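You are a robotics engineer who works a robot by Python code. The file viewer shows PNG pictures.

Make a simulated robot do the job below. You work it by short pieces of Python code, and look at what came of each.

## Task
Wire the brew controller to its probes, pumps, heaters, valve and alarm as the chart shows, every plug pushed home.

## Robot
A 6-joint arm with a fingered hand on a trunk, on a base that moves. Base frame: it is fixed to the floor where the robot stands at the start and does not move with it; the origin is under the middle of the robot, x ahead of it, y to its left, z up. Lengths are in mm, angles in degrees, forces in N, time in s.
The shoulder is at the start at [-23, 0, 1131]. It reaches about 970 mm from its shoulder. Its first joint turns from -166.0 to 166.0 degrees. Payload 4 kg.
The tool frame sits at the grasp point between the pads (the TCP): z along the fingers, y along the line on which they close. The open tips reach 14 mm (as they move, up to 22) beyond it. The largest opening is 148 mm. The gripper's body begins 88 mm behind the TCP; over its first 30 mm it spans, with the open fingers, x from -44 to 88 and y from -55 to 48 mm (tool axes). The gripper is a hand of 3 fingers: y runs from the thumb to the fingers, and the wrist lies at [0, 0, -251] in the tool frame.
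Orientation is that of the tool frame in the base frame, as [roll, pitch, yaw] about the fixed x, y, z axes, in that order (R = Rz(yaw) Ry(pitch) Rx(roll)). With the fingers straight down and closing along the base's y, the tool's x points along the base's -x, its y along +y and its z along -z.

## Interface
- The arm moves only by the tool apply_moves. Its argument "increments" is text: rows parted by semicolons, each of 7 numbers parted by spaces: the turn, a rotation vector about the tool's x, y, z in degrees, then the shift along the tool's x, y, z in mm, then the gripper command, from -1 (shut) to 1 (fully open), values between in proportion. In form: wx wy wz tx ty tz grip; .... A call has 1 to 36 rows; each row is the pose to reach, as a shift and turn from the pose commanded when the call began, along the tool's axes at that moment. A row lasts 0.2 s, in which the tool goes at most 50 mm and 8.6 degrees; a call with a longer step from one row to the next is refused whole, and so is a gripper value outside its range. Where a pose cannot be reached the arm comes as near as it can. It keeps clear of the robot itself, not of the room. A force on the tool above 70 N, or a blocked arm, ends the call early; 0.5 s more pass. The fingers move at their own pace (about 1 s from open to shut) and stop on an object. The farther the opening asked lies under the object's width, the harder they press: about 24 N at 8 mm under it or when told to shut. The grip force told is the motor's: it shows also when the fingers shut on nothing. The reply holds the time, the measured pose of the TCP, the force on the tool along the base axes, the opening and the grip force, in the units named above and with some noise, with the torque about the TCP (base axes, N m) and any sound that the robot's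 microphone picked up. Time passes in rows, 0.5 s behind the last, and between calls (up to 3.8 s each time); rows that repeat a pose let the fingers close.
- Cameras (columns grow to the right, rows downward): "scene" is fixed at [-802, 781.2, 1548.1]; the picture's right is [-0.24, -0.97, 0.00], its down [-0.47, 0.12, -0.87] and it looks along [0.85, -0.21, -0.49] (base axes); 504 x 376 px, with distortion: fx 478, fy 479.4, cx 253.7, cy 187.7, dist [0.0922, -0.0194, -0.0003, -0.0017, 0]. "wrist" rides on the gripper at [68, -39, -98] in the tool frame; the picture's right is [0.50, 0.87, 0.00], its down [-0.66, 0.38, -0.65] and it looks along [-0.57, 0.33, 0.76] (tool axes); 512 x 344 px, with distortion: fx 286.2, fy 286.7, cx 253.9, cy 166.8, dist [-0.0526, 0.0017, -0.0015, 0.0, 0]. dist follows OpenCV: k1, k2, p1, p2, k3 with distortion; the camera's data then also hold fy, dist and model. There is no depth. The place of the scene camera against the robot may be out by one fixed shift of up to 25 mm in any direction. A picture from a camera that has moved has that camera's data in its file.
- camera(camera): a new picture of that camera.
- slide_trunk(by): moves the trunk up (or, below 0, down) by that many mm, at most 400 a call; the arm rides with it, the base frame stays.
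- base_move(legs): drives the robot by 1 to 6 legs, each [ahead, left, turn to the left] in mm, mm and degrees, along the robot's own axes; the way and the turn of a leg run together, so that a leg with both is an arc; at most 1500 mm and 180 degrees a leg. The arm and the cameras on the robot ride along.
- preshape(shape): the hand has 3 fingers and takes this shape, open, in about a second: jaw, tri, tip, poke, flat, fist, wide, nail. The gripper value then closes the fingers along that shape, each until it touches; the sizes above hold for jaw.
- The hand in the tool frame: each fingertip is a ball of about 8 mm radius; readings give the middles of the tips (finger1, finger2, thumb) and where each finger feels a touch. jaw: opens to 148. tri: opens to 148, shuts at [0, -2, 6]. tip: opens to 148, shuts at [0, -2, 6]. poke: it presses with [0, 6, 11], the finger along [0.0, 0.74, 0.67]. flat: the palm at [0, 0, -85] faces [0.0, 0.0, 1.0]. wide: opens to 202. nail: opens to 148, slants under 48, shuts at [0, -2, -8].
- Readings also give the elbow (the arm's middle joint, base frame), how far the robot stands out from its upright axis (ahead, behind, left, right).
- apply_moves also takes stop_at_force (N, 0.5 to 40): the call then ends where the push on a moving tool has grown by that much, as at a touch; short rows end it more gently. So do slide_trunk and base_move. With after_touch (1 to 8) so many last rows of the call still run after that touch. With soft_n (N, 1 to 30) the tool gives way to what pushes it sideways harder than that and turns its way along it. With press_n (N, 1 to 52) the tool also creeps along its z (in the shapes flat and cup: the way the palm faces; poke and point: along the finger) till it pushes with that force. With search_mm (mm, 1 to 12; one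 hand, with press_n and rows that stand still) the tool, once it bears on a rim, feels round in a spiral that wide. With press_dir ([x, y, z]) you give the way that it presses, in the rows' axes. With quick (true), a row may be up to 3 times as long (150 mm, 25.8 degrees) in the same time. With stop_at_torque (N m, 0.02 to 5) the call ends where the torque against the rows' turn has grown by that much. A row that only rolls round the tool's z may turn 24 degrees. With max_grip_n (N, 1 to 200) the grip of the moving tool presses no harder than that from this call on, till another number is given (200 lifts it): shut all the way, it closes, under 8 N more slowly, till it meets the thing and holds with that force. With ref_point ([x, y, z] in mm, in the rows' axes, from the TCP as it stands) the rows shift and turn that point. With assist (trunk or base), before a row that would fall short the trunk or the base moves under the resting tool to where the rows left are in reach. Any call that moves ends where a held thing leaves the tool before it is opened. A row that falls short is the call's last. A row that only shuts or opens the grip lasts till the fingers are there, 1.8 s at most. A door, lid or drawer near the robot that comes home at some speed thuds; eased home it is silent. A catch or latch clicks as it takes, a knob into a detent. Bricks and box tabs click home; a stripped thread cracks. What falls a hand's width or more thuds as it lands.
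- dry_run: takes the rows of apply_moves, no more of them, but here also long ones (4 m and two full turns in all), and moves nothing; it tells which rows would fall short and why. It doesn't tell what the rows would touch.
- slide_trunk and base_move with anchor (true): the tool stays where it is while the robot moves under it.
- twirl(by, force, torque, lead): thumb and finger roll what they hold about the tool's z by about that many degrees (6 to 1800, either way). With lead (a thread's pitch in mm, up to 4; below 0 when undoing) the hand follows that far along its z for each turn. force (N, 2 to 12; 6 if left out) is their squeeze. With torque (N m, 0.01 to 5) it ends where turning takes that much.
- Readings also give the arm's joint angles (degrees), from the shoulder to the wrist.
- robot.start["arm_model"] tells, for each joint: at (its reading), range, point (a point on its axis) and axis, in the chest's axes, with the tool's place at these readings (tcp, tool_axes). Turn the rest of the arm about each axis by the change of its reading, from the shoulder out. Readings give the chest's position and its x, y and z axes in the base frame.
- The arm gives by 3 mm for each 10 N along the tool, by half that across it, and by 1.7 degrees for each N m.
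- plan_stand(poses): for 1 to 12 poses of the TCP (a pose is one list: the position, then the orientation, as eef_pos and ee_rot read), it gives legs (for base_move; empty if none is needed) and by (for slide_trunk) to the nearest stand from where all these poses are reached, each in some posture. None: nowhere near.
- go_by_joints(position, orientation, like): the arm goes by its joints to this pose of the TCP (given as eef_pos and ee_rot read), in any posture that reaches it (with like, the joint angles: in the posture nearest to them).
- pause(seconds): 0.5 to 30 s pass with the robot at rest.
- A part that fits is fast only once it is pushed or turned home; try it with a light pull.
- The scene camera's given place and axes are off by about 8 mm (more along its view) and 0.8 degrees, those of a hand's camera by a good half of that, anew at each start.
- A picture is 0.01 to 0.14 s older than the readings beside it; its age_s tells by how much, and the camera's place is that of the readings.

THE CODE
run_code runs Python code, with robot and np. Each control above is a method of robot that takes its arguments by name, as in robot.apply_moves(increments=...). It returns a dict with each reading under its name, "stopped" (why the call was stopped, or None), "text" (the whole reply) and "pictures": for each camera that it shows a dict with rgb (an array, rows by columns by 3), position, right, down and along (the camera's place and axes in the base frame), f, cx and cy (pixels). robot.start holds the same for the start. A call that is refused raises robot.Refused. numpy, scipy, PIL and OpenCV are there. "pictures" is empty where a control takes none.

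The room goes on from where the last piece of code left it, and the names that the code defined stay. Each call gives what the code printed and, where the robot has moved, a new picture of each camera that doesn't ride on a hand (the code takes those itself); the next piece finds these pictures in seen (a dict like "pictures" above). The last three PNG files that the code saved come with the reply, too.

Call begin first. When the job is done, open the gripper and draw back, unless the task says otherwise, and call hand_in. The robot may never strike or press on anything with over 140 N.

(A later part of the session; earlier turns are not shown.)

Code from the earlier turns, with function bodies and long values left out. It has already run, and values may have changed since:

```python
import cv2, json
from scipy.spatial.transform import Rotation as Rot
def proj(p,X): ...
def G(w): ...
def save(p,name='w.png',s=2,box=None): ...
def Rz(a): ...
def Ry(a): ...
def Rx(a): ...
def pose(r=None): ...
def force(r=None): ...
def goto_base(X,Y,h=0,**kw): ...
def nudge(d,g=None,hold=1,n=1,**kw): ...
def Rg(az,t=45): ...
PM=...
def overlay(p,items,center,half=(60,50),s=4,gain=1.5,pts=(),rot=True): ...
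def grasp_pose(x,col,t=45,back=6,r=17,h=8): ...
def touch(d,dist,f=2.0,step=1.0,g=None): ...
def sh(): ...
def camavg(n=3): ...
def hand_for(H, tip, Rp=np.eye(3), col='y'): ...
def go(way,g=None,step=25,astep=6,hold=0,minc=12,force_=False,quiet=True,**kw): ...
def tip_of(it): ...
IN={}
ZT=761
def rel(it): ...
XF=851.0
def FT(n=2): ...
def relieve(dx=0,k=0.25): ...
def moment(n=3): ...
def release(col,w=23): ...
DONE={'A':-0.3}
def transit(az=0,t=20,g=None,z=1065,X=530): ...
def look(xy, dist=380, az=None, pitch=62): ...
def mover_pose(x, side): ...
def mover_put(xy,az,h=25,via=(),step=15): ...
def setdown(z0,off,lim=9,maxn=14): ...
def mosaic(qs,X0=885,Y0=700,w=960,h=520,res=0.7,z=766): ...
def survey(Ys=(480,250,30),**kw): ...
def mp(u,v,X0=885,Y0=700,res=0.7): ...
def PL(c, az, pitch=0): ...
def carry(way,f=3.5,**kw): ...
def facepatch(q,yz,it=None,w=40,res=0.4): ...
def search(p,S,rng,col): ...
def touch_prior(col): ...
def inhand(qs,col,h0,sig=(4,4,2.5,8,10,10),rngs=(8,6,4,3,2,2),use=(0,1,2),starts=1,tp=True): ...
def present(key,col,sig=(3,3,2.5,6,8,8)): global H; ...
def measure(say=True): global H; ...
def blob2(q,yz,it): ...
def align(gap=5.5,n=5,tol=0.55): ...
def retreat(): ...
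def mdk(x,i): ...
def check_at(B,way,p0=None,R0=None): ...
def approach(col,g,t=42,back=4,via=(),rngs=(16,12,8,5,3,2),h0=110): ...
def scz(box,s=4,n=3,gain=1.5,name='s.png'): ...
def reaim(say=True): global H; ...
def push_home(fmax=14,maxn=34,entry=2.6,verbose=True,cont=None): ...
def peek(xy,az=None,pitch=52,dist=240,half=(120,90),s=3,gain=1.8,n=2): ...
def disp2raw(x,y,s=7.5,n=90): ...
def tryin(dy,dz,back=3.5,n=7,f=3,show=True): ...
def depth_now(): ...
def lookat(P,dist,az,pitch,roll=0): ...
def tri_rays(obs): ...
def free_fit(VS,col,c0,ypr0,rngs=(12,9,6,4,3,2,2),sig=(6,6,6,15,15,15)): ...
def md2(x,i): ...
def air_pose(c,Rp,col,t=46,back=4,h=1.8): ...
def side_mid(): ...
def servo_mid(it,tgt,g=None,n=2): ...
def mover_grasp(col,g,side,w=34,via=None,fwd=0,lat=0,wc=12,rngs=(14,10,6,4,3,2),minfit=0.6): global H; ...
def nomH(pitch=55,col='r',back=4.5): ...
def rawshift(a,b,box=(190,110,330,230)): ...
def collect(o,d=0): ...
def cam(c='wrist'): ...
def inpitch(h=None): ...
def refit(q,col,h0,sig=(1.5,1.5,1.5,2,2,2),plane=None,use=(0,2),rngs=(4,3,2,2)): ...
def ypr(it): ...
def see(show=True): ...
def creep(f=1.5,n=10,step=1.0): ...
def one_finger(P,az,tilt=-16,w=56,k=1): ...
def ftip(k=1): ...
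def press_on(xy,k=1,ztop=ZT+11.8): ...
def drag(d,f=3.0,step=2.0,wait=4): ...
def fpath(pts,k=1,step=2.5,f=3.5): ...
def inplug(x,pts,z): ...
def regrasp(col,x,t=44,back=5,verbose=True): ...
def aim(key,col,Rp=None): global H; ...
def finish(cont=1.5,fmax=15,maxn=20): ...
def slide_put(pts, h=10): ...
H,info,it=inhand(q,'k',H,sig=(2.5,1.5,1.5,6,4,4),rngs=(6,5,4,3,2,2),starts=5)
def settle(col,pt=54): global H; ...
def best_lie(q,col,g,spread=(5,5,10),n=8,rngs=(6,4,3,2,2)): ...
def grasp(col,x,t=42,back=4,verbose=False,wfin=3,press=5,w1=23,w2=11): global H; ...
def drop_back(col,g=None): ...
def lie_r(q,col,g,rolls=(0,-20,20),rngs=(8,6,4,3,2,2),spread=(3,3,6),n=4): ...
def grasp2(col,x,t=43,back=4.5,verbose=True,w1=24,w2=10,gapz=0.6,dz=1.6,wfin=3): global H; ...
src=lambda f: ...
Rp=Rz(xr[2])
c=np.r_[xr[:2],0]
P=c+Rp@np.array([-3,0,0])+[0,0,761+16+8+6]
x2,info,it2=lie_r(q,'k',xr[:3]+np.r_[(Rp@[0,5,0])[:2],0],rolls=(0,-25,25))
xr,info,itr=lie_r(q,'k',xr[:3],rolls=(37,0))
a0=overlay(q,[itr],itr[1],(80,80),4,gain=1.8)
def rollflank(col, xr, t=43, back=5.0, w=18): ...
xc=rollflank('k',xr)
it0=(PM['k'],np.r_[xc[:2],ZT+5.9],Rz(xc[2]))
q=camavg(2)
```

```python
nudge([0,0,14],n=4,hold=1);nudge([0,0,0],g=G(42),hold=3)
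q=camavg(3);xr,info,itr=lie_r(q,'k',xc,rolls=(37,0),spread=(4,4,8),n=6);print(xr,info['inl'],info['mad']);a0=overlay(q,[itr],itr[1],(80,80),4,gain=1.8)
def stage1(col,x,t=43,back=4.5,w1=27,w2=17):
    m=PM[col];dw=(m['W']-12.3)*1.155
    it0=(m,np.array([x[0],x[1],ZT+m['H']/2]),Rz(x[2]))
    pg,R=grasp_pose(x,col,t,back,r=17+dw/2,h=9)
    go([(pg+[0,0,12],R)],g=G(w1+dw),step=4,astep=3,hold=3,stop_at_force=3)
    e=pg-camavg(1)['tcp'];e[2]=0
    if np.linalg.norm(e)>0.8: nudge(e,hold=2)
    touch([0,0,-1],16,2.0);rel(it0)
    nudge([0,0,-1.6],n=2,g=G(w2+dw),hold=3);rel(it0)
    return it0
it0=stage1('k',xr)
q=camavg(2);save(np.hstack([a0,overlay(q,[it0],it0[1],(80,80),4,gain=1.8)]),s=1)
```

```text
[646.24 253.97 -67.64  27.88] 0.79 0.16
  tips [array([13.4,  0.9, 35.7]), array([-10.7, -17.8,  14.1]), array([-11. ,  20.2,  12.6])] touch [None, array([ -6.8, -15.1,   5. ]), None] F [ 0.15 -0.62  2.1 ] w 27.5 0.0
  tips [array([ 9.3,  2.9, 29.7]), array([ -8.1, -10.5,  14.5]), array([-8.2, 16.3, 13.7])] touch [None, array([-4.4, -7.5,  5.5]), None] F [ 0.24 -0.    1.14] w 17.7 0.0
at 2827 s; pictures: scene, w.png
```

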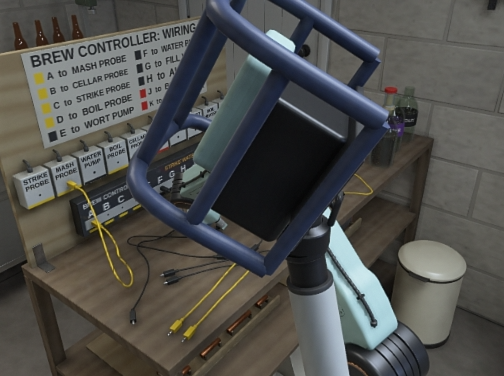

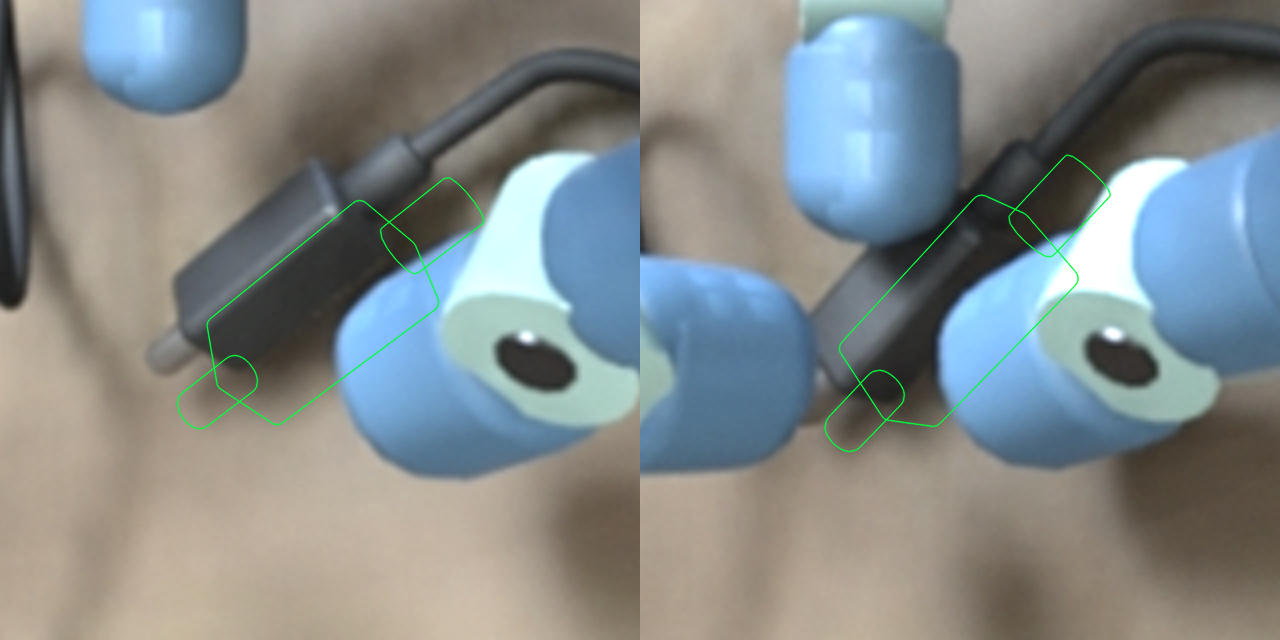

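```python
nudge([0,0,10],n=4,hold=1);nudge([0,0,0],g=G(44),hold=3)
def lie_w(q,col,g,rolls=(0,35,-35),spread=(5,5,8),n=8):
    x,info,it=lie_r(q,col,g,rolls=rolls,spread=spread,n=n)
    if info['inl']<0.9:
        x2,i2,it2=lie_r(q,col,g,rolls=rolls,spread=np.array(spread)*1.6,n=16)
        if i2['inl']>info['inl']: x,info,it=x2,i2,it2
    print('lie',x.round(1),info['inl'],info['mad'],info['n']);return x,info,it
q=camavg(3);xr,info,itr=lie_w(q,'k',(641,250,-66));a0=overlay(q,[itr],itr[1],(80,80),4,gain=1.8)
if info['inl']>0.9:
    it0=stage1('k',xr);q=camavg(2);a0=np.hstack([a0,overlay(q,[it0],it0[1],(80,80),4,gain=1.8)])
save(a0,s=1)
```

```text
lie [639.1 247.5 -68.5  31.9] 0.99 0.05 70
  tips [array([12.3, -0.1, 24.7]), array([-10.9, -18.5,   2. ]), array([-11.1,  17.9,   2.1])] touch [None, None, array([-8.4, 18.2, -8.2])] F [-0.14 -0.02  0.7 ] w 28.0 0.0
  tips [array([ 5.4,  0.1, 18.3]), array([ -9.7, -12.5,   4.4]), array([-10.2,  15.3,   3.4])] touch [None, array([-8.2, -5.9,  4.4]), array([-10.1,   7.7,   3. ])] F [0.09 0.11 0.25] w 18.1 3.2
at 2836 s; pictures: scene, w.png
```

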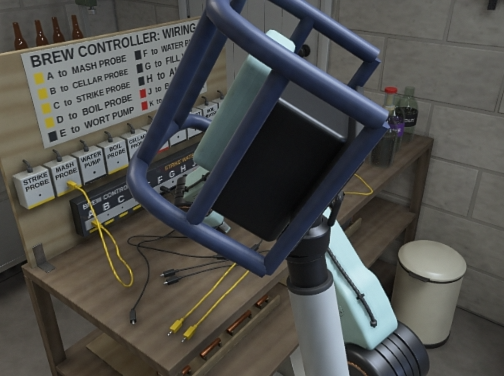

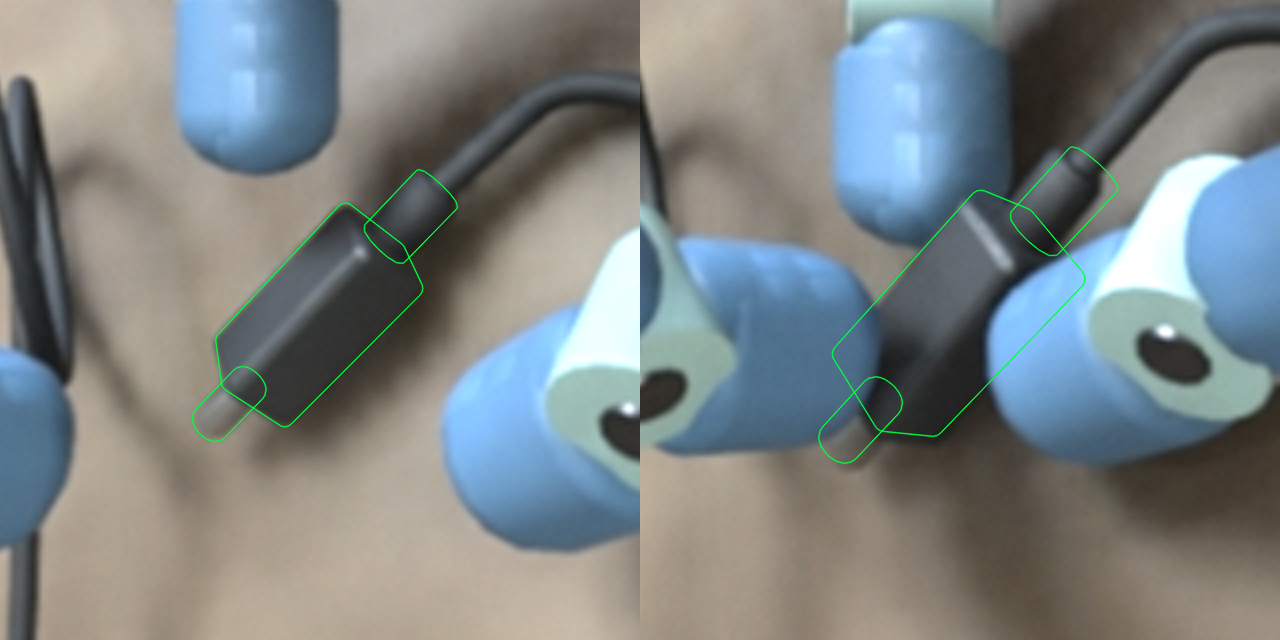

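```python
def stage2(col,it0,w2=10,dz=1.2,wf=4,pt=54):
    global H
    dw=(PM[col]['W']-12.3)*1.155
    nudge([0,0,-dz],n=2,g=G(w2+dw),hold=4);rel(it0)
    p,Rm=pose();H=(Rm.T@(it0[1]-p),Rm.T@it0[2])
    nudge([0,0,18],n=6,hold=2);rel(it0)
    nudge([0,0,0],g=G(wf+dw),hold=5);sh()
    return settle(col,pt)
a=stage2('k',it0);save(a,s=1.3)
```

```text
tips [array([-4.6,  0.4, 15.7]), array([-7.8, -9.7,  6.9]), array([-9.6, 13.6,  5.3])] touch [array([-1.3, -2.4,  7.6]), array([-7.1, -5.5,  7.7]), array([-9.5,  7.7,  6. ])] F [ 0.04 -0.18  3.12] w 17.3 21.1
  tips [array([-2.6, -0.6, 31.9]), array([ -7.1, -10. ,  23.3]), array([-9. , 13.3, 21.7])] touch [array([-0.6, -4.3, 24. ]), array([-9. , -4.9, 22.5]), array([-9.6,  7.9, 22.1])] F [ 0.04 -0.01  0.07] w 17.3 17.5
p [636.66 254.26 796.  ] F [ 0.06 -0.01 -0.02] w 16.4 19.2 [[2.7, 1.3, 1.2], [-8.6, 6.8, 4.3], [0.9, -14.6, 4.2]] [[-2.2, 3.9, 8.1], [-6.7, 2.0, 3.9], [-1.7, -10.0, 4.2]] {}
pitch 56.0 [-0.2 -0.1 -0.7 -2.8  2.1  4. ] 0.8 29
  tips [array([-7. , -1.2, 12.1]), array([ -9.1, -11.1,   4. ]), array([-8.9, 12.3,  3.2])] touch [array([-2.3, -4. ,  6.5]), array([-9. , -6.6,  3.8]), array([-9.3,  6.5,  2.6])] F [-0.03 -0.03 -0.26] w 16.9 18.3
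at 2842 s; pictures: scene, w.png
```

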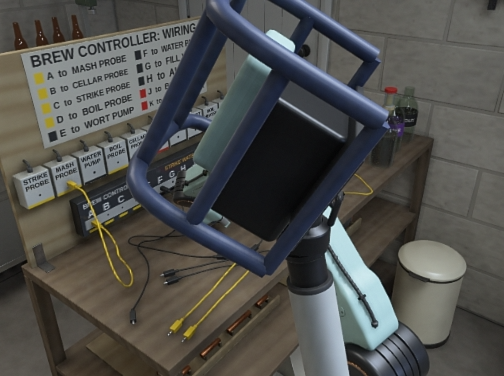

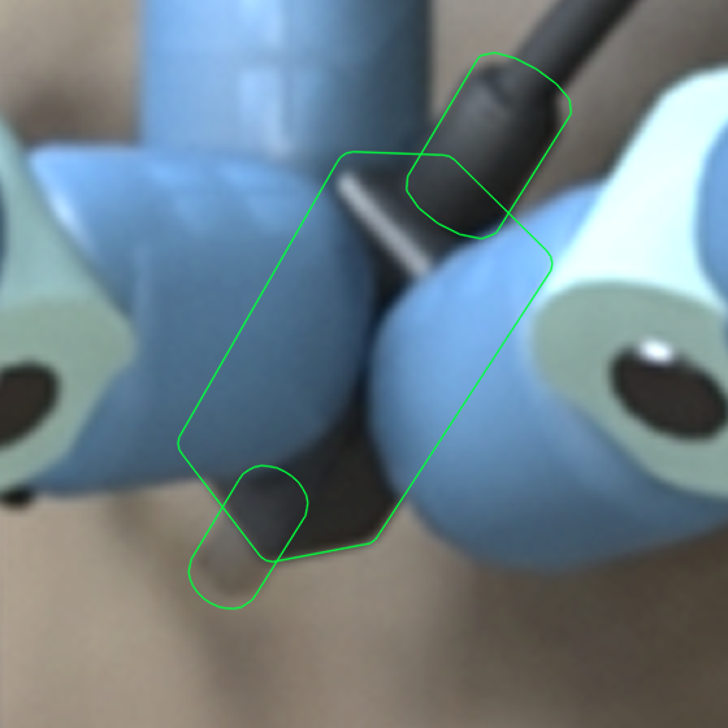

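```python
carry([PL((645,262,800),-55,15),PL((660,270,805),-25,20)],quiet=False);sh()
goto_base(32,415,anchor=True);sh()
carry([PL((700,250,820),-5,15),PL((745,230,838),0,5)],quiet=False);sh()
q=camavg(2);save(overlay(q,[(PM['k'],q['tcp']+q['R']@H[0],q['R']@H[1])],q['tcp'],(256,172),2,gain=1.8),s=1)
```

```text
{'air': 634, 'amber': 761, 'stout': 874, 'pale': 653, 'wheat': 549, 'panel': 144, 'table': 36, 'lim': 21, 'j6': 20, 'err': np.float64(0.1), 'q': array([22., 17., 94.,  1., 20., 70.])}
p [654.59 273.15 819.4 ] F [ 0.58 -0.07 -1.1 ] w 16.6 21.5 [[3.9, 1.9, 1.2], [-9.2, 7.3, 2.5], [0.9, -14.6, 4.2]] [[-1.7, 2.9, 8.6], [-7.3, 2.8, 4.4], [-2.1, -10.0, 4.0]] {}
base [ 35.06 416.27   0.25]
p [654.13 273.37 819.2 ] F [-0.15 -0.52 -0.2 ] w 16.6 24.2 [[3.0, 1.7, 1.6], [-9.2, 7.3, 2.5], [0.9, -14.6, 4.2]] [[-2.0, 3.3, 7.7], [-7.0, 1.8, 3.8], [-1.1, -9.8, 3.8]] {}
{'air': 546, 'amber': 683, 'stout': 795, 'pale': 583, 'wheat': 480, 'panel': 109, 'table': 57, 'lim': 49, 'j6': 16, 'err': np.float64(0.2), 'q': array([ 20.,  21.,  89.,  70.,  18., -13.])}
p [735.92 226.52 848.2 ] F [-0.07  1.06 -0.6 ] w 17.5 23.9 [[3.0, 1.7, 1.6], [-9.2, 7.3, 2.5], [0.9, -14.6, 4.2]] [[-1.8, 2.1, 6.3], [-6.9, 3.7, 3.4], [-2.0, -10.5, 4.2]] {}
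at 2853 s; pictures: scene, w.png
```

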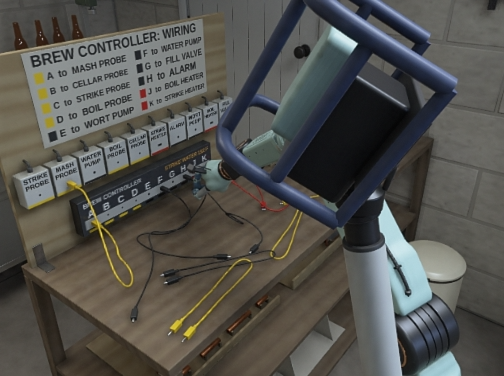

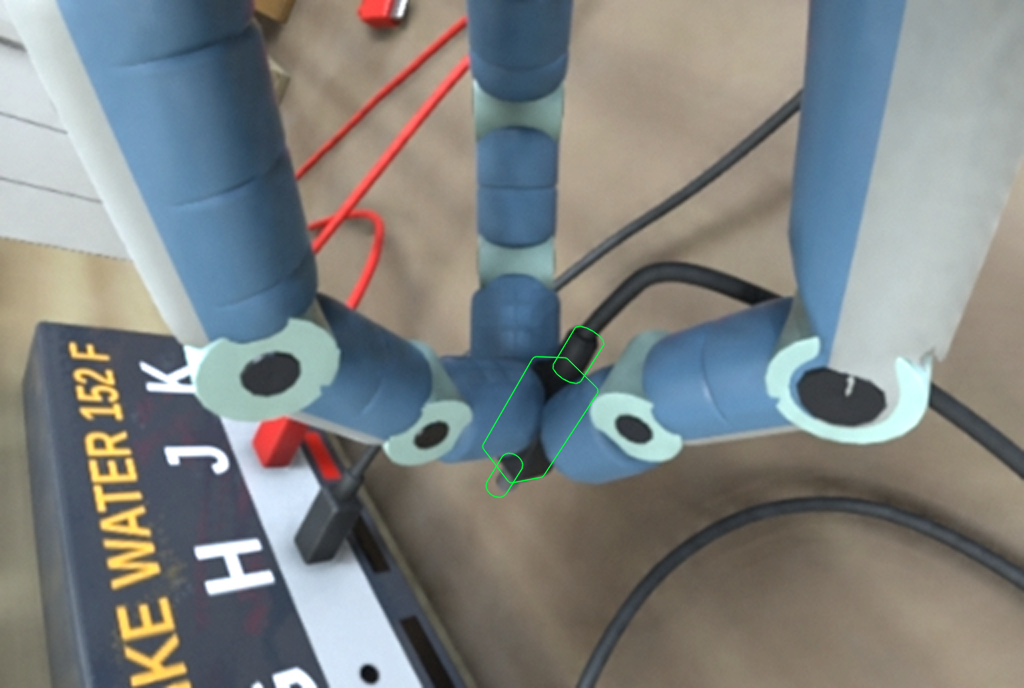

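```python
carry([PL((780,224,840),0,0)]);a=aim('G','k');sh();b_=creep();sh();save(np.vstack([np.pad(a,((0,0),(0,b_.shape[1]-a.shape[1]),(0,0))),b_]),s=1)
```

```text
refit [-0.8  0.1  0.1 -0.5  1.5  1.8] 0.95 pitch 57.3
hole [224.92 828.25] map [224.29 827.55]
hole [225.24 828.96] tip->hole [8.6  0.17 1.44]
hole [224.51 828.97] tip->hole [ 6.24 -0.25  0.68]
hole [225.11 829.23] tip->hole [ 5.92 -0.06 -0.05]
p [813.7  222.86 838.3 ] F [ 0.26  0.28 -0.1 ] w 17.4 23.8 [[3.0, 1.7, 1.6], [-9.2, 7.3, 2.5], [0.9, -14.6, 4.2]] [[-1.7, 2.0, 7.3], [-6.7, 3.2, 3.4], [-1.4, -10.1, 4.1]] {}
steps 9 F [-2.49  0.28  0.7 ] model tip [851.85 224.09 830.12]
p [819.59 223.63 840.  ] F [-2.68  0.06  0.66] w 17.0 23.7 [[3.0, 1.7, 1.6], [-9.2, 7.3, 2.5], [0.9, -14.6, 4.2]] [[-1.8, 2.1, 6.6], [-6.6, 2.0, 4.5], [-1.5, -10.4, 3.8]] {}
at 2877 s; pictures: scene, w.png
```

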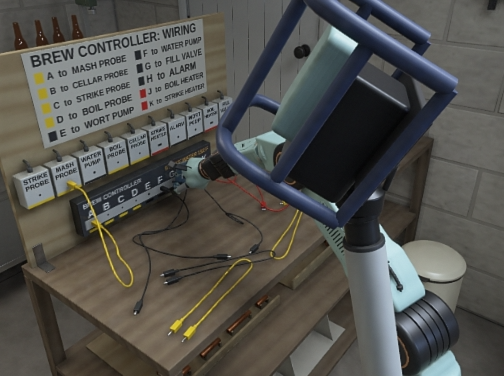

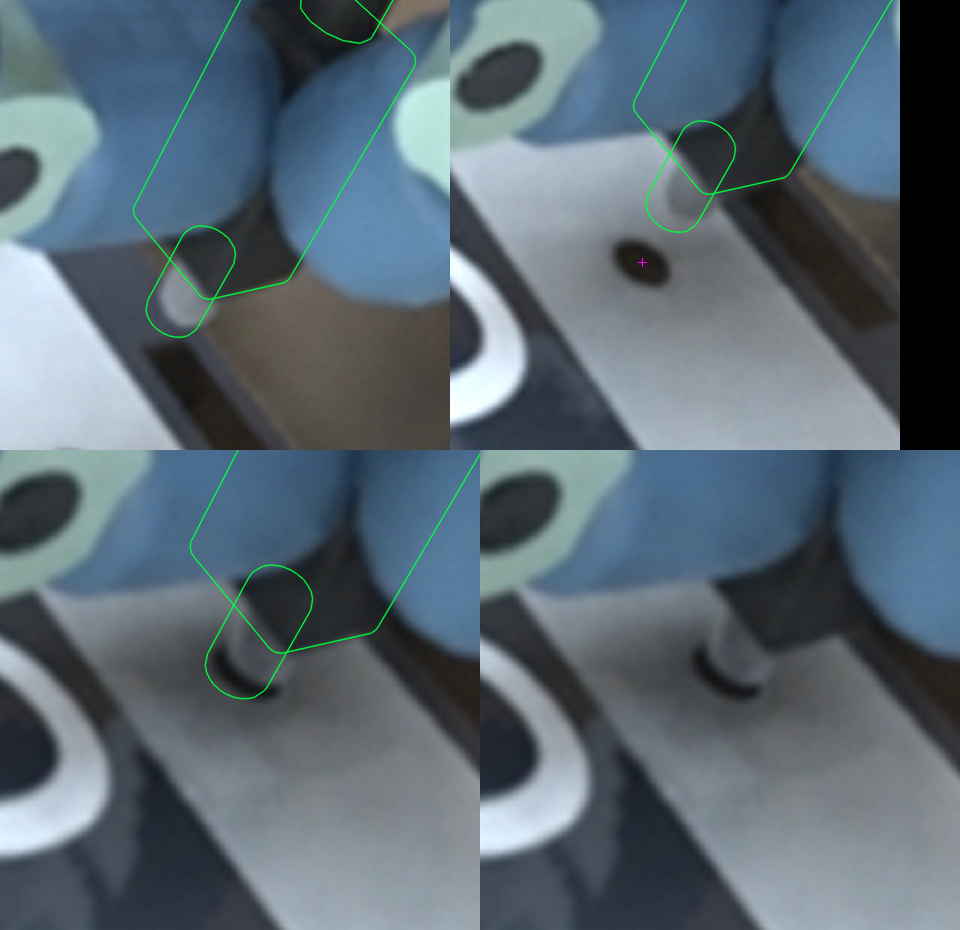

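```python
nudge([-7,0,0],n=3,hold=3)
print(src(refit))
q=camavg(4);q['pinpol']=1;ims=[]
for dp in (0,5,9):
    Hh=(H[0],H[1]@Ry(dp))
    H2,info,it=refit(q,'k',Hh,sig=(2,1.5,1.5,3,4,4),rngs=(4,3,2,2),use=(0,1,2));print(dp,info['x'].round(1),info['inl'],info['mad'],info['n'],inpitch(H2),ypr(it),tip_of(it))
    ims.append(overlay(q,[it],it[1]+[5,0,0],(45,55),5,gain=2))
save(np.hstack(ims+[overlay(q,[],it[1]+[5,0,0],(45,55),5,gain=2)]),s=1)
```

```text
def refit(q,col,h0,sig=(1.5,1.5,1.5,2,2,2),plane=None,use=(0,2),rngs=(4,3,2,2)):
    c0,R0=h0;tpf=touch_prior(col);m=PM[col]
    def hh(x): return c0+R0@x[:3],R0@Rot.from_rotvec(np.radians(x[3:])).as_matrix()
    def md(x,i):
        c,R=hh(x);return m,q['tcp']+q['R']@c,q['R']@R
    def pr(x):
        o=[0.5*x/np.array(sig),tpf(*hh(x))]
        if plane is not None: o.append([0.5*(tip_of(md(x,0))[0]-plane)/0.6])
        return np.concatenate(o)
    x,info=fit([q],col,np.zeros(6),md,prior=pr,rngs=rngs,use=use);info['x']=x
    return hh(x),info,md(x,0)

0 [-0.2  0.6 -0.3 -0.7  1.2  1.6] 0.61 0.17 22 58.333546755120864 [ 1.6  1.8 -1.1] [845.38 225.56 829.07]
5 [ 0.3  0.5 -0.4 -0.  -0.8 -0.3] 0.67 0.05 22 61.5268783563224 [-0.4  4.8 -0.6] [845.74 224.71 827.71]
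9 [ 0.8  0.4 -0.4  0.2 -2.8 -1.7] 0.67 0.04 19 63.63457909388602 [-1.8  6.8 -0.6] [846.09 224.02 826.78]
at 2879 s; pictures: scene, w.png
```

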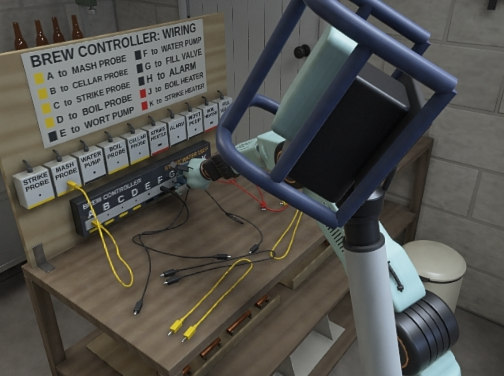

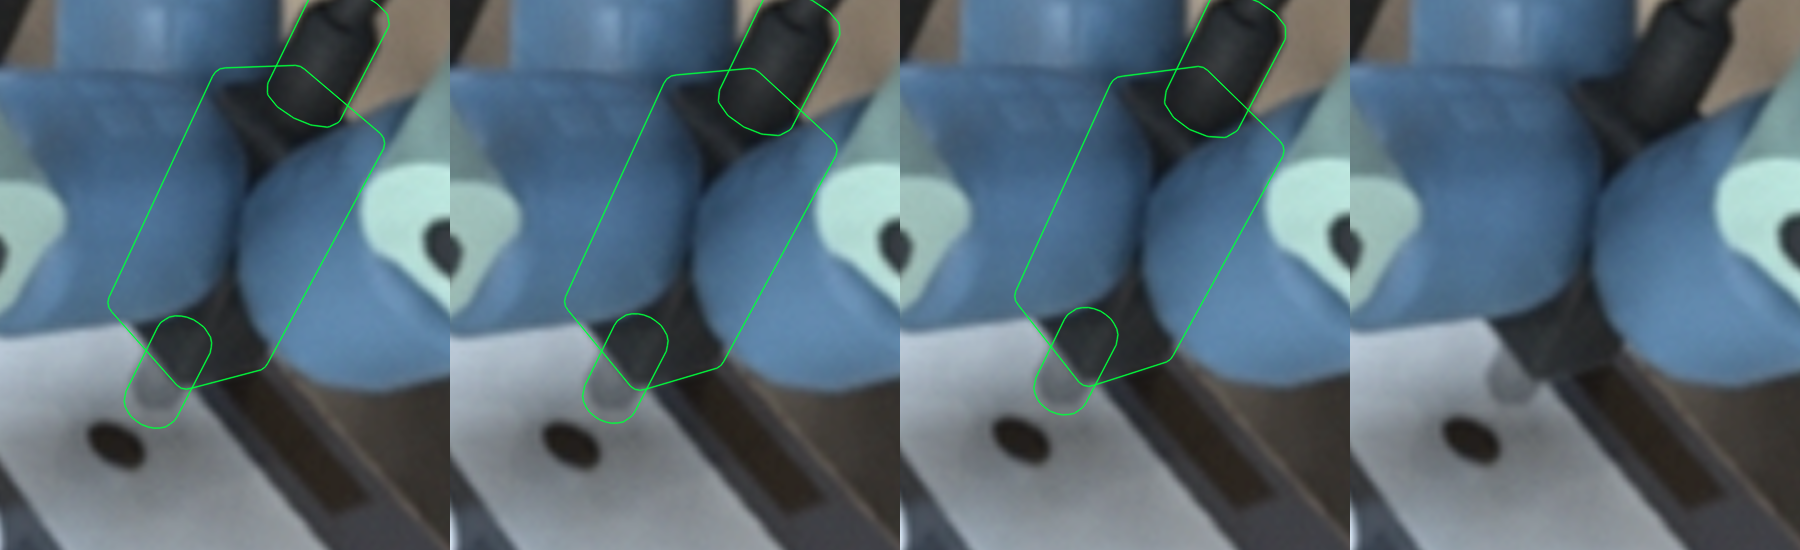

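```python
H,info,it=refit(q,'k',(H[0],H[1]@Ry(5)),sig=(2,1.5,1.5,3,4,4),rngs=(4,3,2,2),use=(0,1,2))
def reaim2(gap=6.0):
    col=IN['col'];Rp=np.eye(3) if col=='r' else Rx(np.clip(Rot.from_matrix(pose()[1]@H[1]).as_euler('ZYX',degrees=True)[2],-10,10))
    p_,R_=hand_for(H,(XF-gap-1,*(IN['hole']-[0.2,0.3])),Rp,col);go([(p_,R_)],step=4,astep=2,hold=3,stop_at_force=3)
    a=see();IN['hole']=IN['hb']
    for i in range(3):
        d=IN['d3']-[gap,0,0]
        if np.linalg.norm(d[1:])<0.6: break
        nudge(d*[1,.85,.85],hold=2);a=see()
    IN['hole']=IN['hb'];return a
a=reaim2();b_=creep();sh();save(np.hstack([cv2.resize(a,(480,480)),b_]),s=1)
```

```text
hole [223.99 828.57] tip->hole [ 7.19 -0.53 -0.84]
hole [225.43 828.22] tip->hole [6.19 0.48 0.52]
hole [225.07 828.58] tip->hole [ 5.64 -0.28  0.29]
steps 7 F [-2.69  0.31  0.21] model tip [851.24 224.34 827.75]
p [817.92 222.77 837.4 ] F [-2.51  0.24  0.21] w 17.5 23.8 [[3.0, 1.7, 1.6], [-7.9, 7.2, 3.2], [0.9, -14.6, 4.2]] [[-1.8, 1.8, 6.0], [-7.1, 2.4, 3.8], [-1.9, -9.5, 4.0]] {}
at 2894 s; pictures: scene, w.png
```

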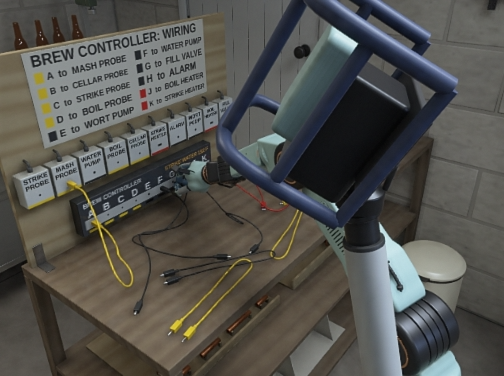

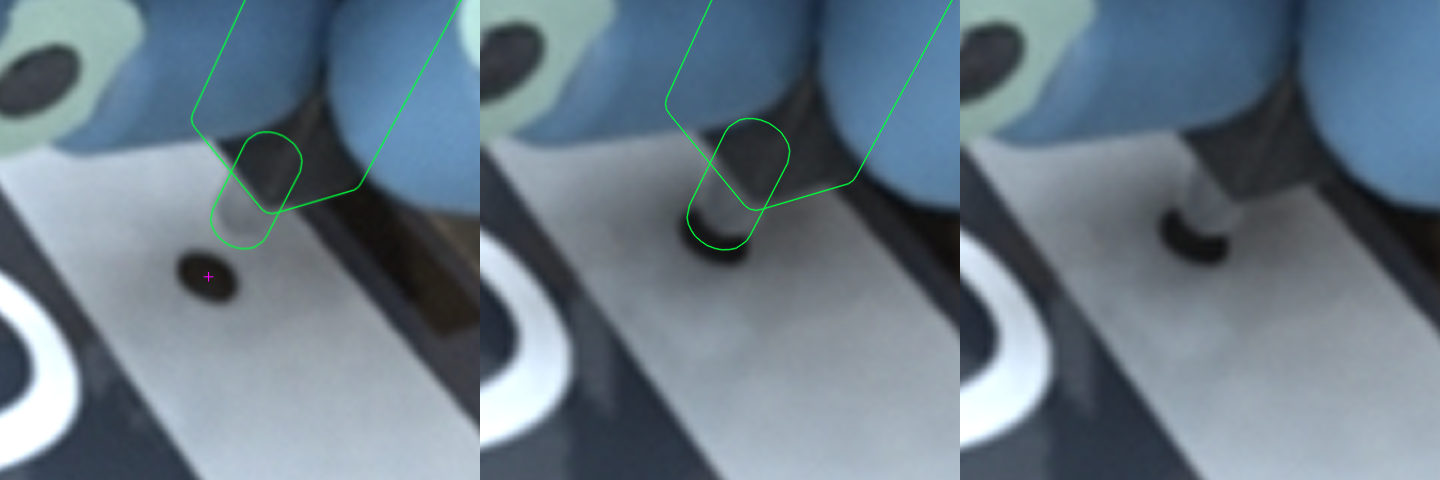

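```python
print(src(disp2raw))
q=camavg(4);q['pinpol']=1
t=tip_of((PM['k'],q['tcp']+q['R']@H[0],q['R']@H[1]))
hb=np.r_[XF,IN['hole']];u=proj(q,hb)
for d in ([0,1,0],[0,0,1],[1,0,0]): print(d,-(proj(q,hb+d)-u))
ims=[];S_=[]
for dp in (0,5,10):
    Hh=(H[0]+H[1]@np.array([0,0,-0.15*dp]),H[1]@Ry(dp))
    H2,info,it=refit(q,'k',Hh,sig=(2,1.5,2,3,5,5),rngs=(4,3,2,2),use=(0,2),plane=XF+0.3);print(dp,info['x'].round(1),info['inl'],info['mad'],info['n'],inpitch(H2),ypr(it),tip_of(it));rel(it);S_.append(H2)
    ims.append(overlay(q,[it],it[1]+[0,0,0],(45,65),5,gain=2))
save(np.hstack(ims+[overlay(q,[],it[1]+[0,0,0],(45,65),5,gain=2)]),s=1)
```

```text
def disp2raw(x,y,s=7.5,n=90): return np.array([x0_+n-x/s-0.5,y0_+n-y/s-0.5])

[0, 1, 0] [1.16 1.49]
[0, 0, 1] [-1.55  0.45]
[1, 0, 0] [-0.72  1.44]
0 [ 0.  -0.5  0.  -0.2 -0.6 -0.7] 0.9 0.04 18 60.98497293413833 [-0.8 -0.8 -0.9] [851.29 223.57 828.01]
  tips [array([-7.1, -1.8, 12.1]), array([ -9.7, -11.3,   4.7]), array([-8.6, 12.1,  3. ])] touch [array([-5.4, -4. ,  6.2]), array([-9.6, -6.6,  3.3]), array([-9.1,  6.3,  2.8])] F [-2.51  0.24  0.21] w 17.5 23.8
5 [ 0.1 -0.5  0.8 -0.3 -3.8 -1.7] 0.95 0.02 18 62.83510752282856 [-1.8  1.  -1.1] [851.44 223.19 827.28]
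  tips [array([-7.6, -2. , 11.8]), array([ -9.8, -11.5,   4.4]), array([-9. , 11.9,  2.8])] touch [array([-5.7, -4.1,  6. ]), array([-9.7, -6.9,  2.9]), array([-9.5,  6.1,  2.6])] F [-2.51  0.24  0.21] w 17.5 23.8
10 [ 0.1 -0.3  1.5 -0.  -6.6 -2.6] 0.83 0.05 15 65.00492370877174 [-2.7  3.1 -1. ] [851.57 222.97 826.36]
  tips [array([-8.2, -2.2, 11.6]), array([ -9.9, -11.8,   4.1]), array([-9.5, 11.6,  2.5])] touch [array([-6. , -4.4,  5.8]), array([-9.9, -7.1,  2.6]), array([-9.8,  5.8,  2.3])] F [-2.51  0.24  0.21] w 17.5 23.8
at 2894 s; pictures: w.png
```

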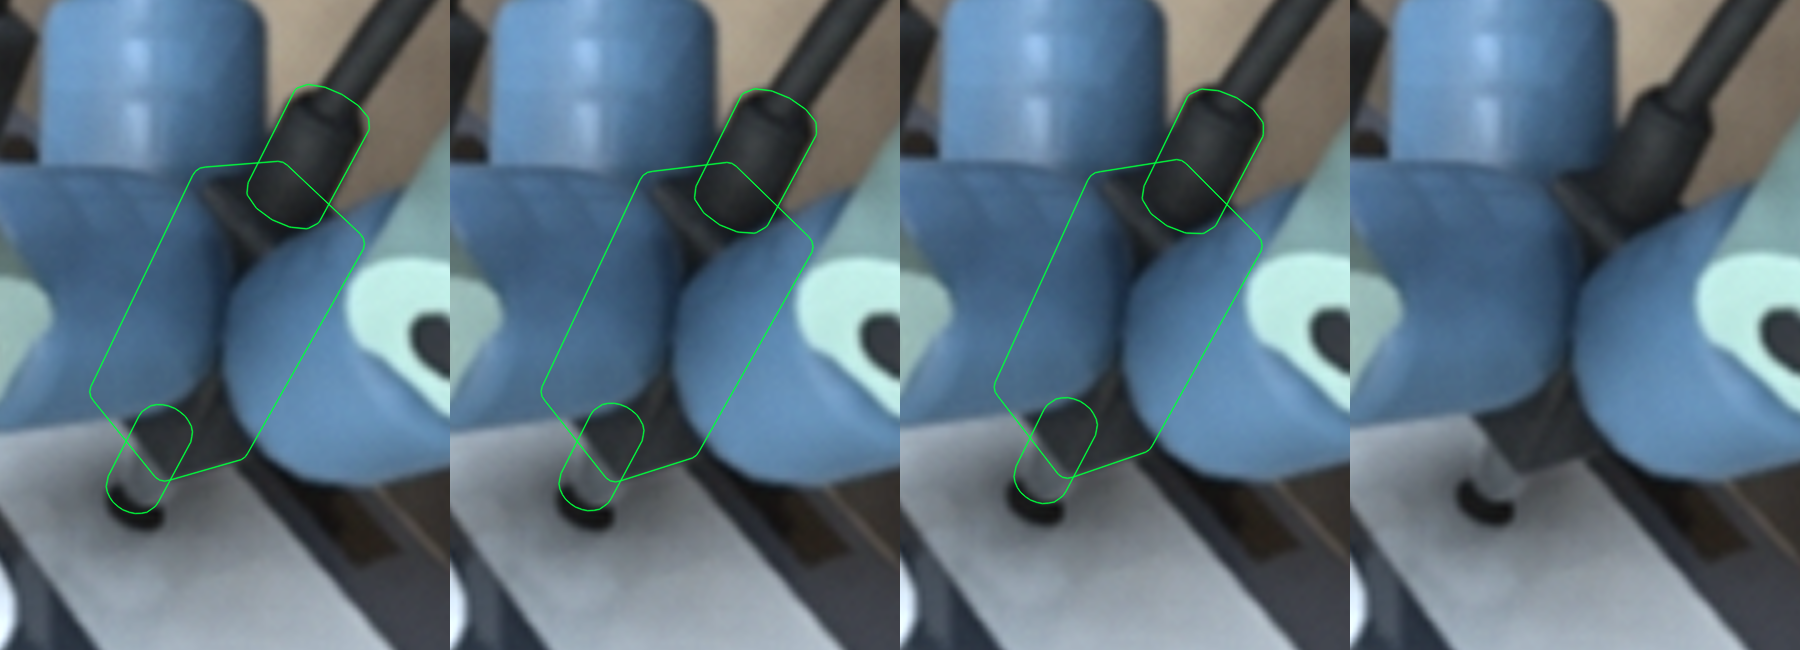

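```python
H=S_[2]
nudge([-3.5,0,0],n=2,hold=1);nudge([0,1.7,2.2],n=2,hold=2)
b_=creep(n=8);sh();save(b_,s=1)
```

```text
steps 4 F [-1.92  0.65  0.09] model tip [852.18 224.61 829.01]
p [818.78 223.88 839.8 ] F [-1.91  0.68  0.21] w 17.4 23.5 [[3.0, 1.7, 1.6], [-7.9, 7.2, 3.2], [0.9, -14.6, 4.2]] [[-2.1, 2.5, 6.6], [-6.9, 2.0, 4.2], [-2.4, -9.9, 3.9]] {}
at 2903 s; pictures: scene, w.png
```

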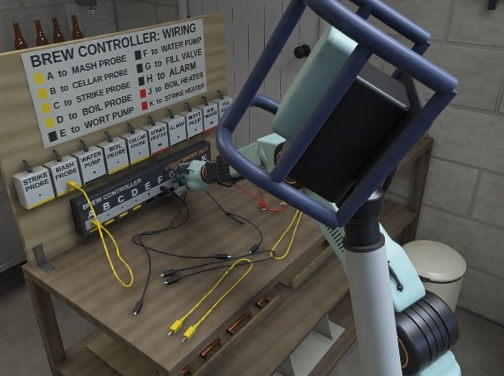

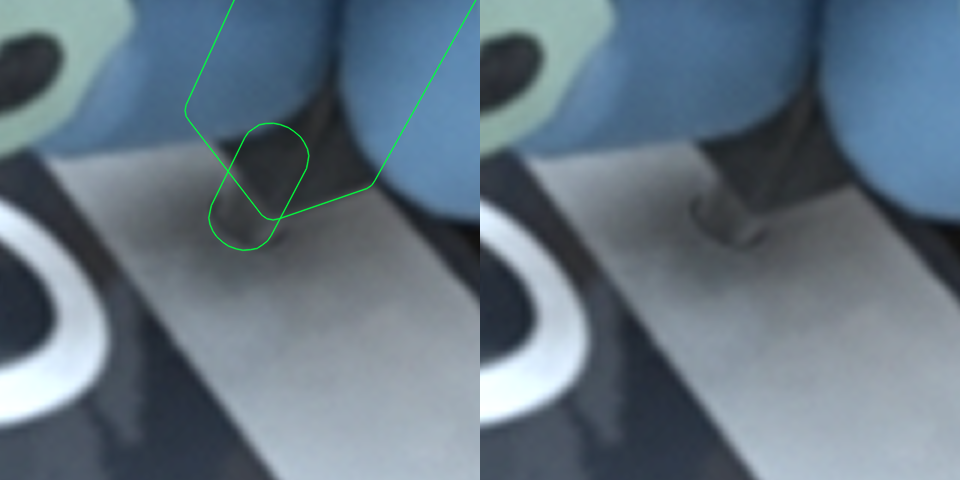

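```python
finish(2.0,fmax=14);print(IN['ok'])
```

```text
2.5 F[-2.9  0.8  0.2] M[-16.  -9.] 
 4.1 F[-4.8  0.   0.3] M[ 6. 18.] 
 5.0 F[-5.   0.6  0.7] M[-3.  9.] 
 5.4 F[-6.4  1.   0.7] M[-12.  -4.] 
 6.6 F[-8.5  0.4  0.8] M[-32.   0.] 
 8.1 F[-11.7   0.7   1.5] M[-29.  -1.]  gap 2.8 (0.89)
 8.3 F[-11.4   1.7   1. ] M[-38.   2.] 
10.4 F[-8.   1.5  1.5] M[-28. -38.] 
11.6 F[-9.5  0.4  1.2] M[-27. -17.] 
11.8 F[-11.6  -0.7   1.7] M[-62.  12.]  gap -0.1 (0.94)
12.1 F[-13.3   0.4   2.1] M[-56.   2.]  gap -0.7 (0.83)
gap -1.1849456756366408 0.88 [-2.7  3.3 -0.7] [-13.4    0.26   1.83]
opened [ 0.36 -0.17  0.35] [None, [-8.6, 2.5, 2.9], [-3.1, -9.6, 3.7]]
gap -0.5 [223.77 828.76  -0.27   2.32  -3.84] hole [224.29 829.47] 8.9 0.95 0.09 0.74
True
at 2931 s; pictures: scene, w.png
```

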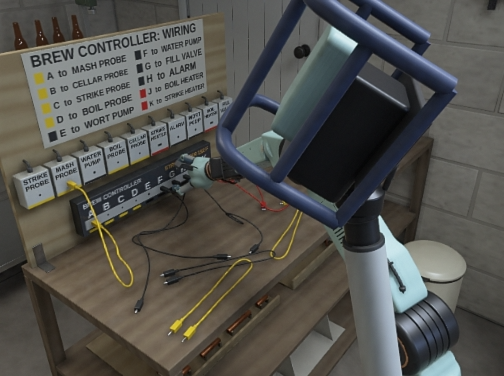

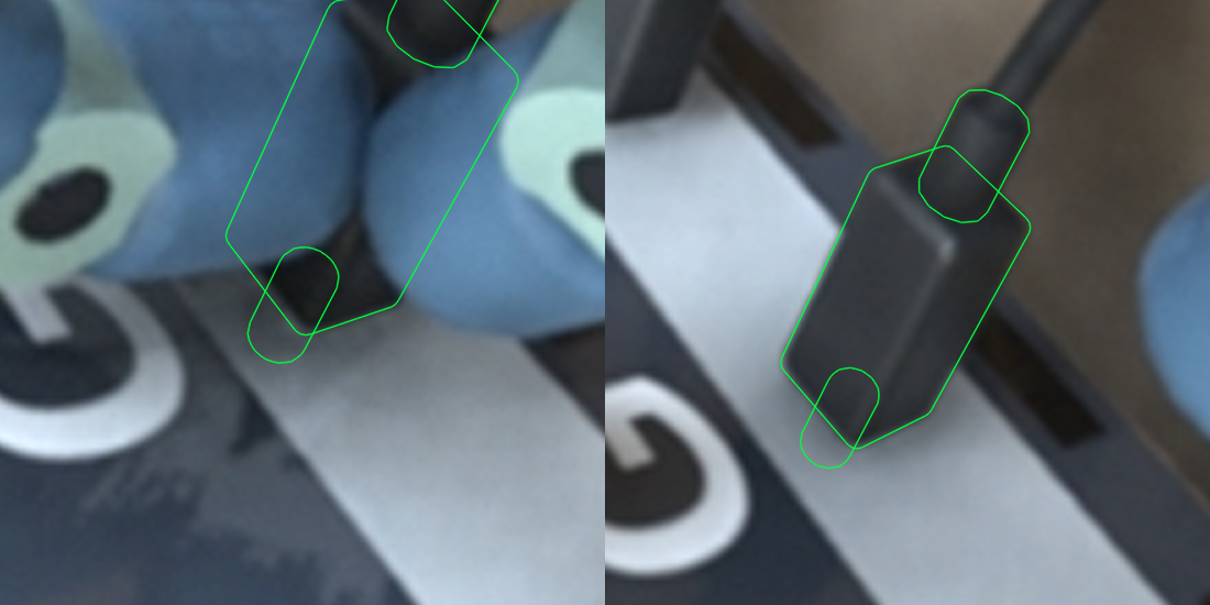

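```python
DONE.pop('ALARM',None);print(list(DONE));retreat();goto_base(40,380);qs=survey(Ys=(580,380,160))
```

```text
['A', 'MASH PROBE', 'F', 'K', 'J', 'H', 'G']
base [ 34.14 378.64   0.15]
at 2946 s; pictures: scene, o.png
```

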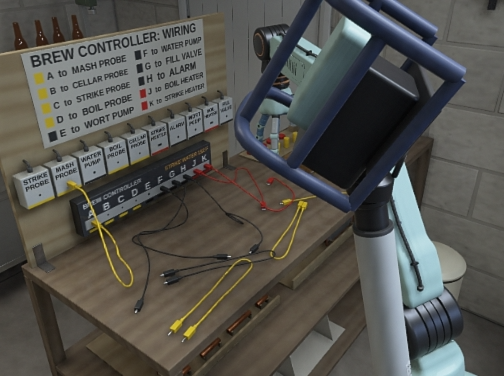

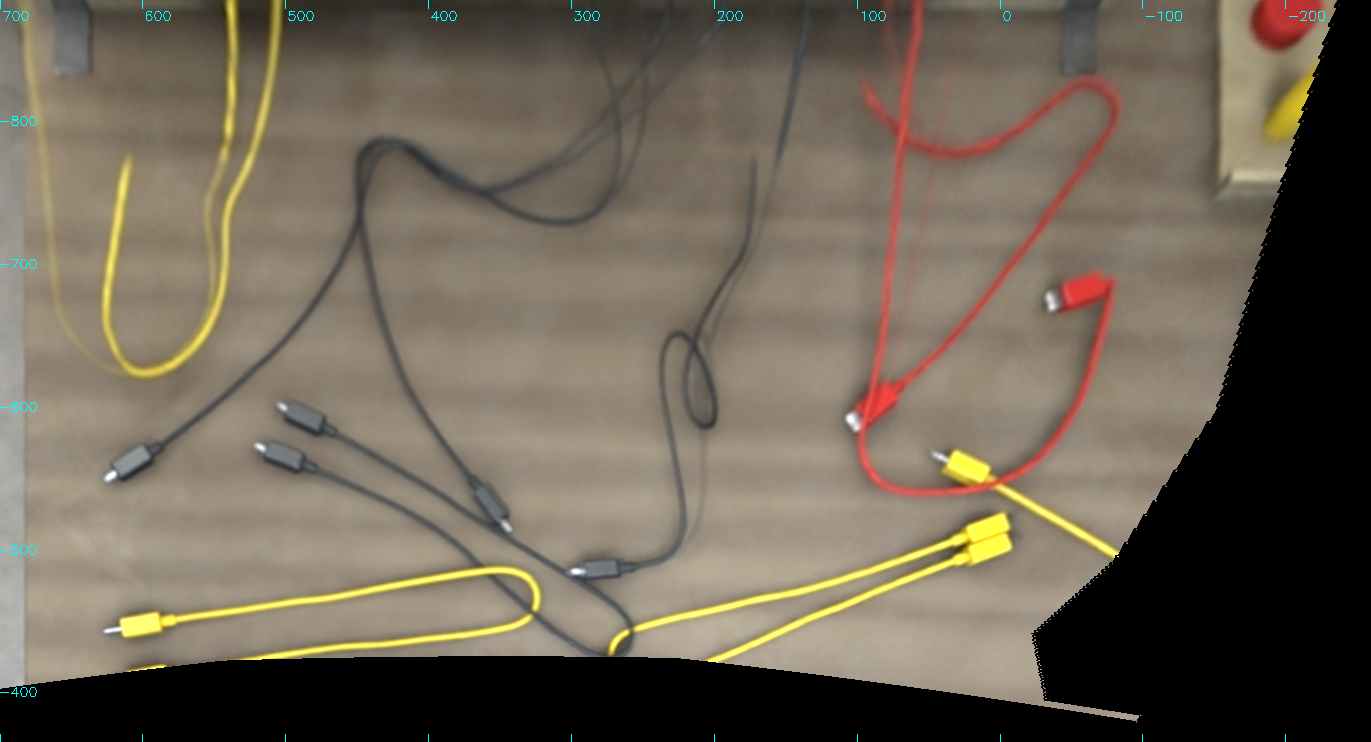

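```python
def stands(g,col,Bs,t=43,h0=100):
    pg,R=grasp_pose(g,col,t,4.5,r=17,h=9)
    for B in Bs:
        w=check_at(B,[((pg[0]-30,(B[1]+pg[1])/2,980),Rg(g[2]/2,25)),(pg+[0,0,h0],R),(pg,R)]);print(B,w)
stands((594,486,62),'k',[(34,379),(40,300),(60,200),(30,150),(30,500)])
```

```text
(34, 379) {'panel': 232, 'table': 11, 'lim': 10, 'j6': 46, 'err': np.float64(0.0), 'q': array([  6.,  16., 104.,  63.,  47., -54.])}
(40, 300) {'panel': 232, 'table': 11, 'lim': 10, 'j6': 38, 'err': np.float64(0.0), 'q': array([ -4.,  15., 106.,  65.,  39., -49.])}
(60, 200) {'panel': 232, 'table': 11, 'lim': 10, 'j6': 28, 'err': np.float64(0.0), 'q': array([-17.,  16., 107.,  66.,  28., -42.])}
(30, 150) {'panel': 232, 'table': 11, 'lim': 10, 'j6': 26, 'err': np.float64(0.0), 'q': array([-21.,  21.,  97.,  58.,  27., -30.])}
(30, 500) {'panel': 232, 'table': 11, 'lim': 10, 'j6': 58, 'err': np.float64(0.0), 'q': array([ 20.,  21.,  98.,  59.,  59., -59.])}
at 2946 s; pictures: none, as the robot has not moved
```

```python
go([((520,330,1010),Rg(20,20))],g=G(70),step=35)
goto_base(32,505)
x,a=approach('k',(594,486,62),t=43,back=4.5,via=[((560,480,960),Rg(45,30))],h0=100)
q=camavg(3);xr,info,itr=lie_w(q,'k',x,rolls=(0,),spread=(1,1,2),n=2)
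xn,infon,itn=best_lie(q,'k',(566,503,68));print(xn,infon['inl'],Rz(x[2]).T@(itn[1]-itr[1]))
save(np.hstack([a,overlay(q,[itr,itn],itr[1],(72,63),4,gain=1.8)]),s=1)
```

```text
base [ 36.58 503.9    0.45]
far [592.62 486.86  64.21] 1.0 0.07
near [593.08 487.72  64.26] 0.93 0.09
lie [593.  487.7  64.4  -1.9] 0.92 0.08 65
[566.16 502.52  68.55] 0.96 [ 1.69 30.57 -0.16]
at 2956 s; pictures: scene, w.png
```

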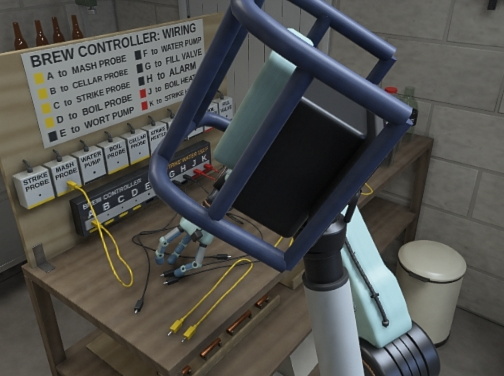

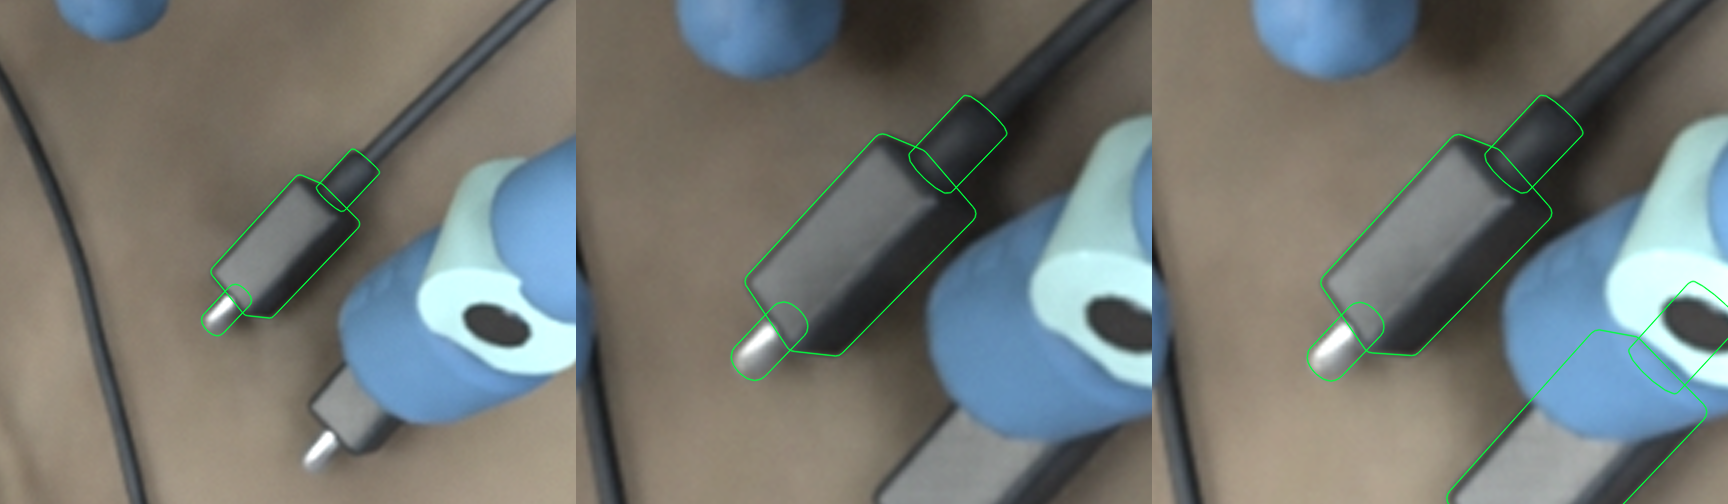

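```python
def pushcord(x,pts,k,zup=14,f=3.5):
    # put fingertip k on the bench at pts[0] (plug frame) and slide it along pts
    P=inplug(x,pts,ZT+8)
    cur=ftip(k);fpath([np.r_[cur[:2],max(cur[2],ZT+8+zup+4)],P[0]+[0,0,zup+4],P[0]+[0,0,6]],k=k,step=6)
    nudge((P[0]-ftip(k))*[1,1,0],hold=1);touch([0,0,-1],10,1.5);nudge([0,0,0.7],hold=1);z=ftip(k)[2];print('z',z-ZT,force())
    r=fpath([np.r_[p[:2],z] for p in P[1:]],k=k,step=3,f=f);print(r['stopped'],force())
    nudge([0,0,22],n=3,hold=2)
pushcord(x,[(-34,14.5),(-34,38)],k=2)
pg,R=grasp_pose(x,'k',43,4.5,r=17,h=9);go([(pg+[0,0,22],R)],step=10,hold=3)
q=camavg(3);xr,info,itr=lie_w(q,'k',x,rolls=(0,),spread=(2,2,4),n=4)
save(overlay(q,[itr],itr[1],(200,150),2,gain=1.8),s=1)
```

```text
z 10.990833697334665 [-0.59 -0.43 -1.  ]
None [0.01 0.5  0.  ]
lie [593.1 486.9  64.   -1.5] 0.97 0.07 56
at 2965 s; pictures: scene, w.png
```

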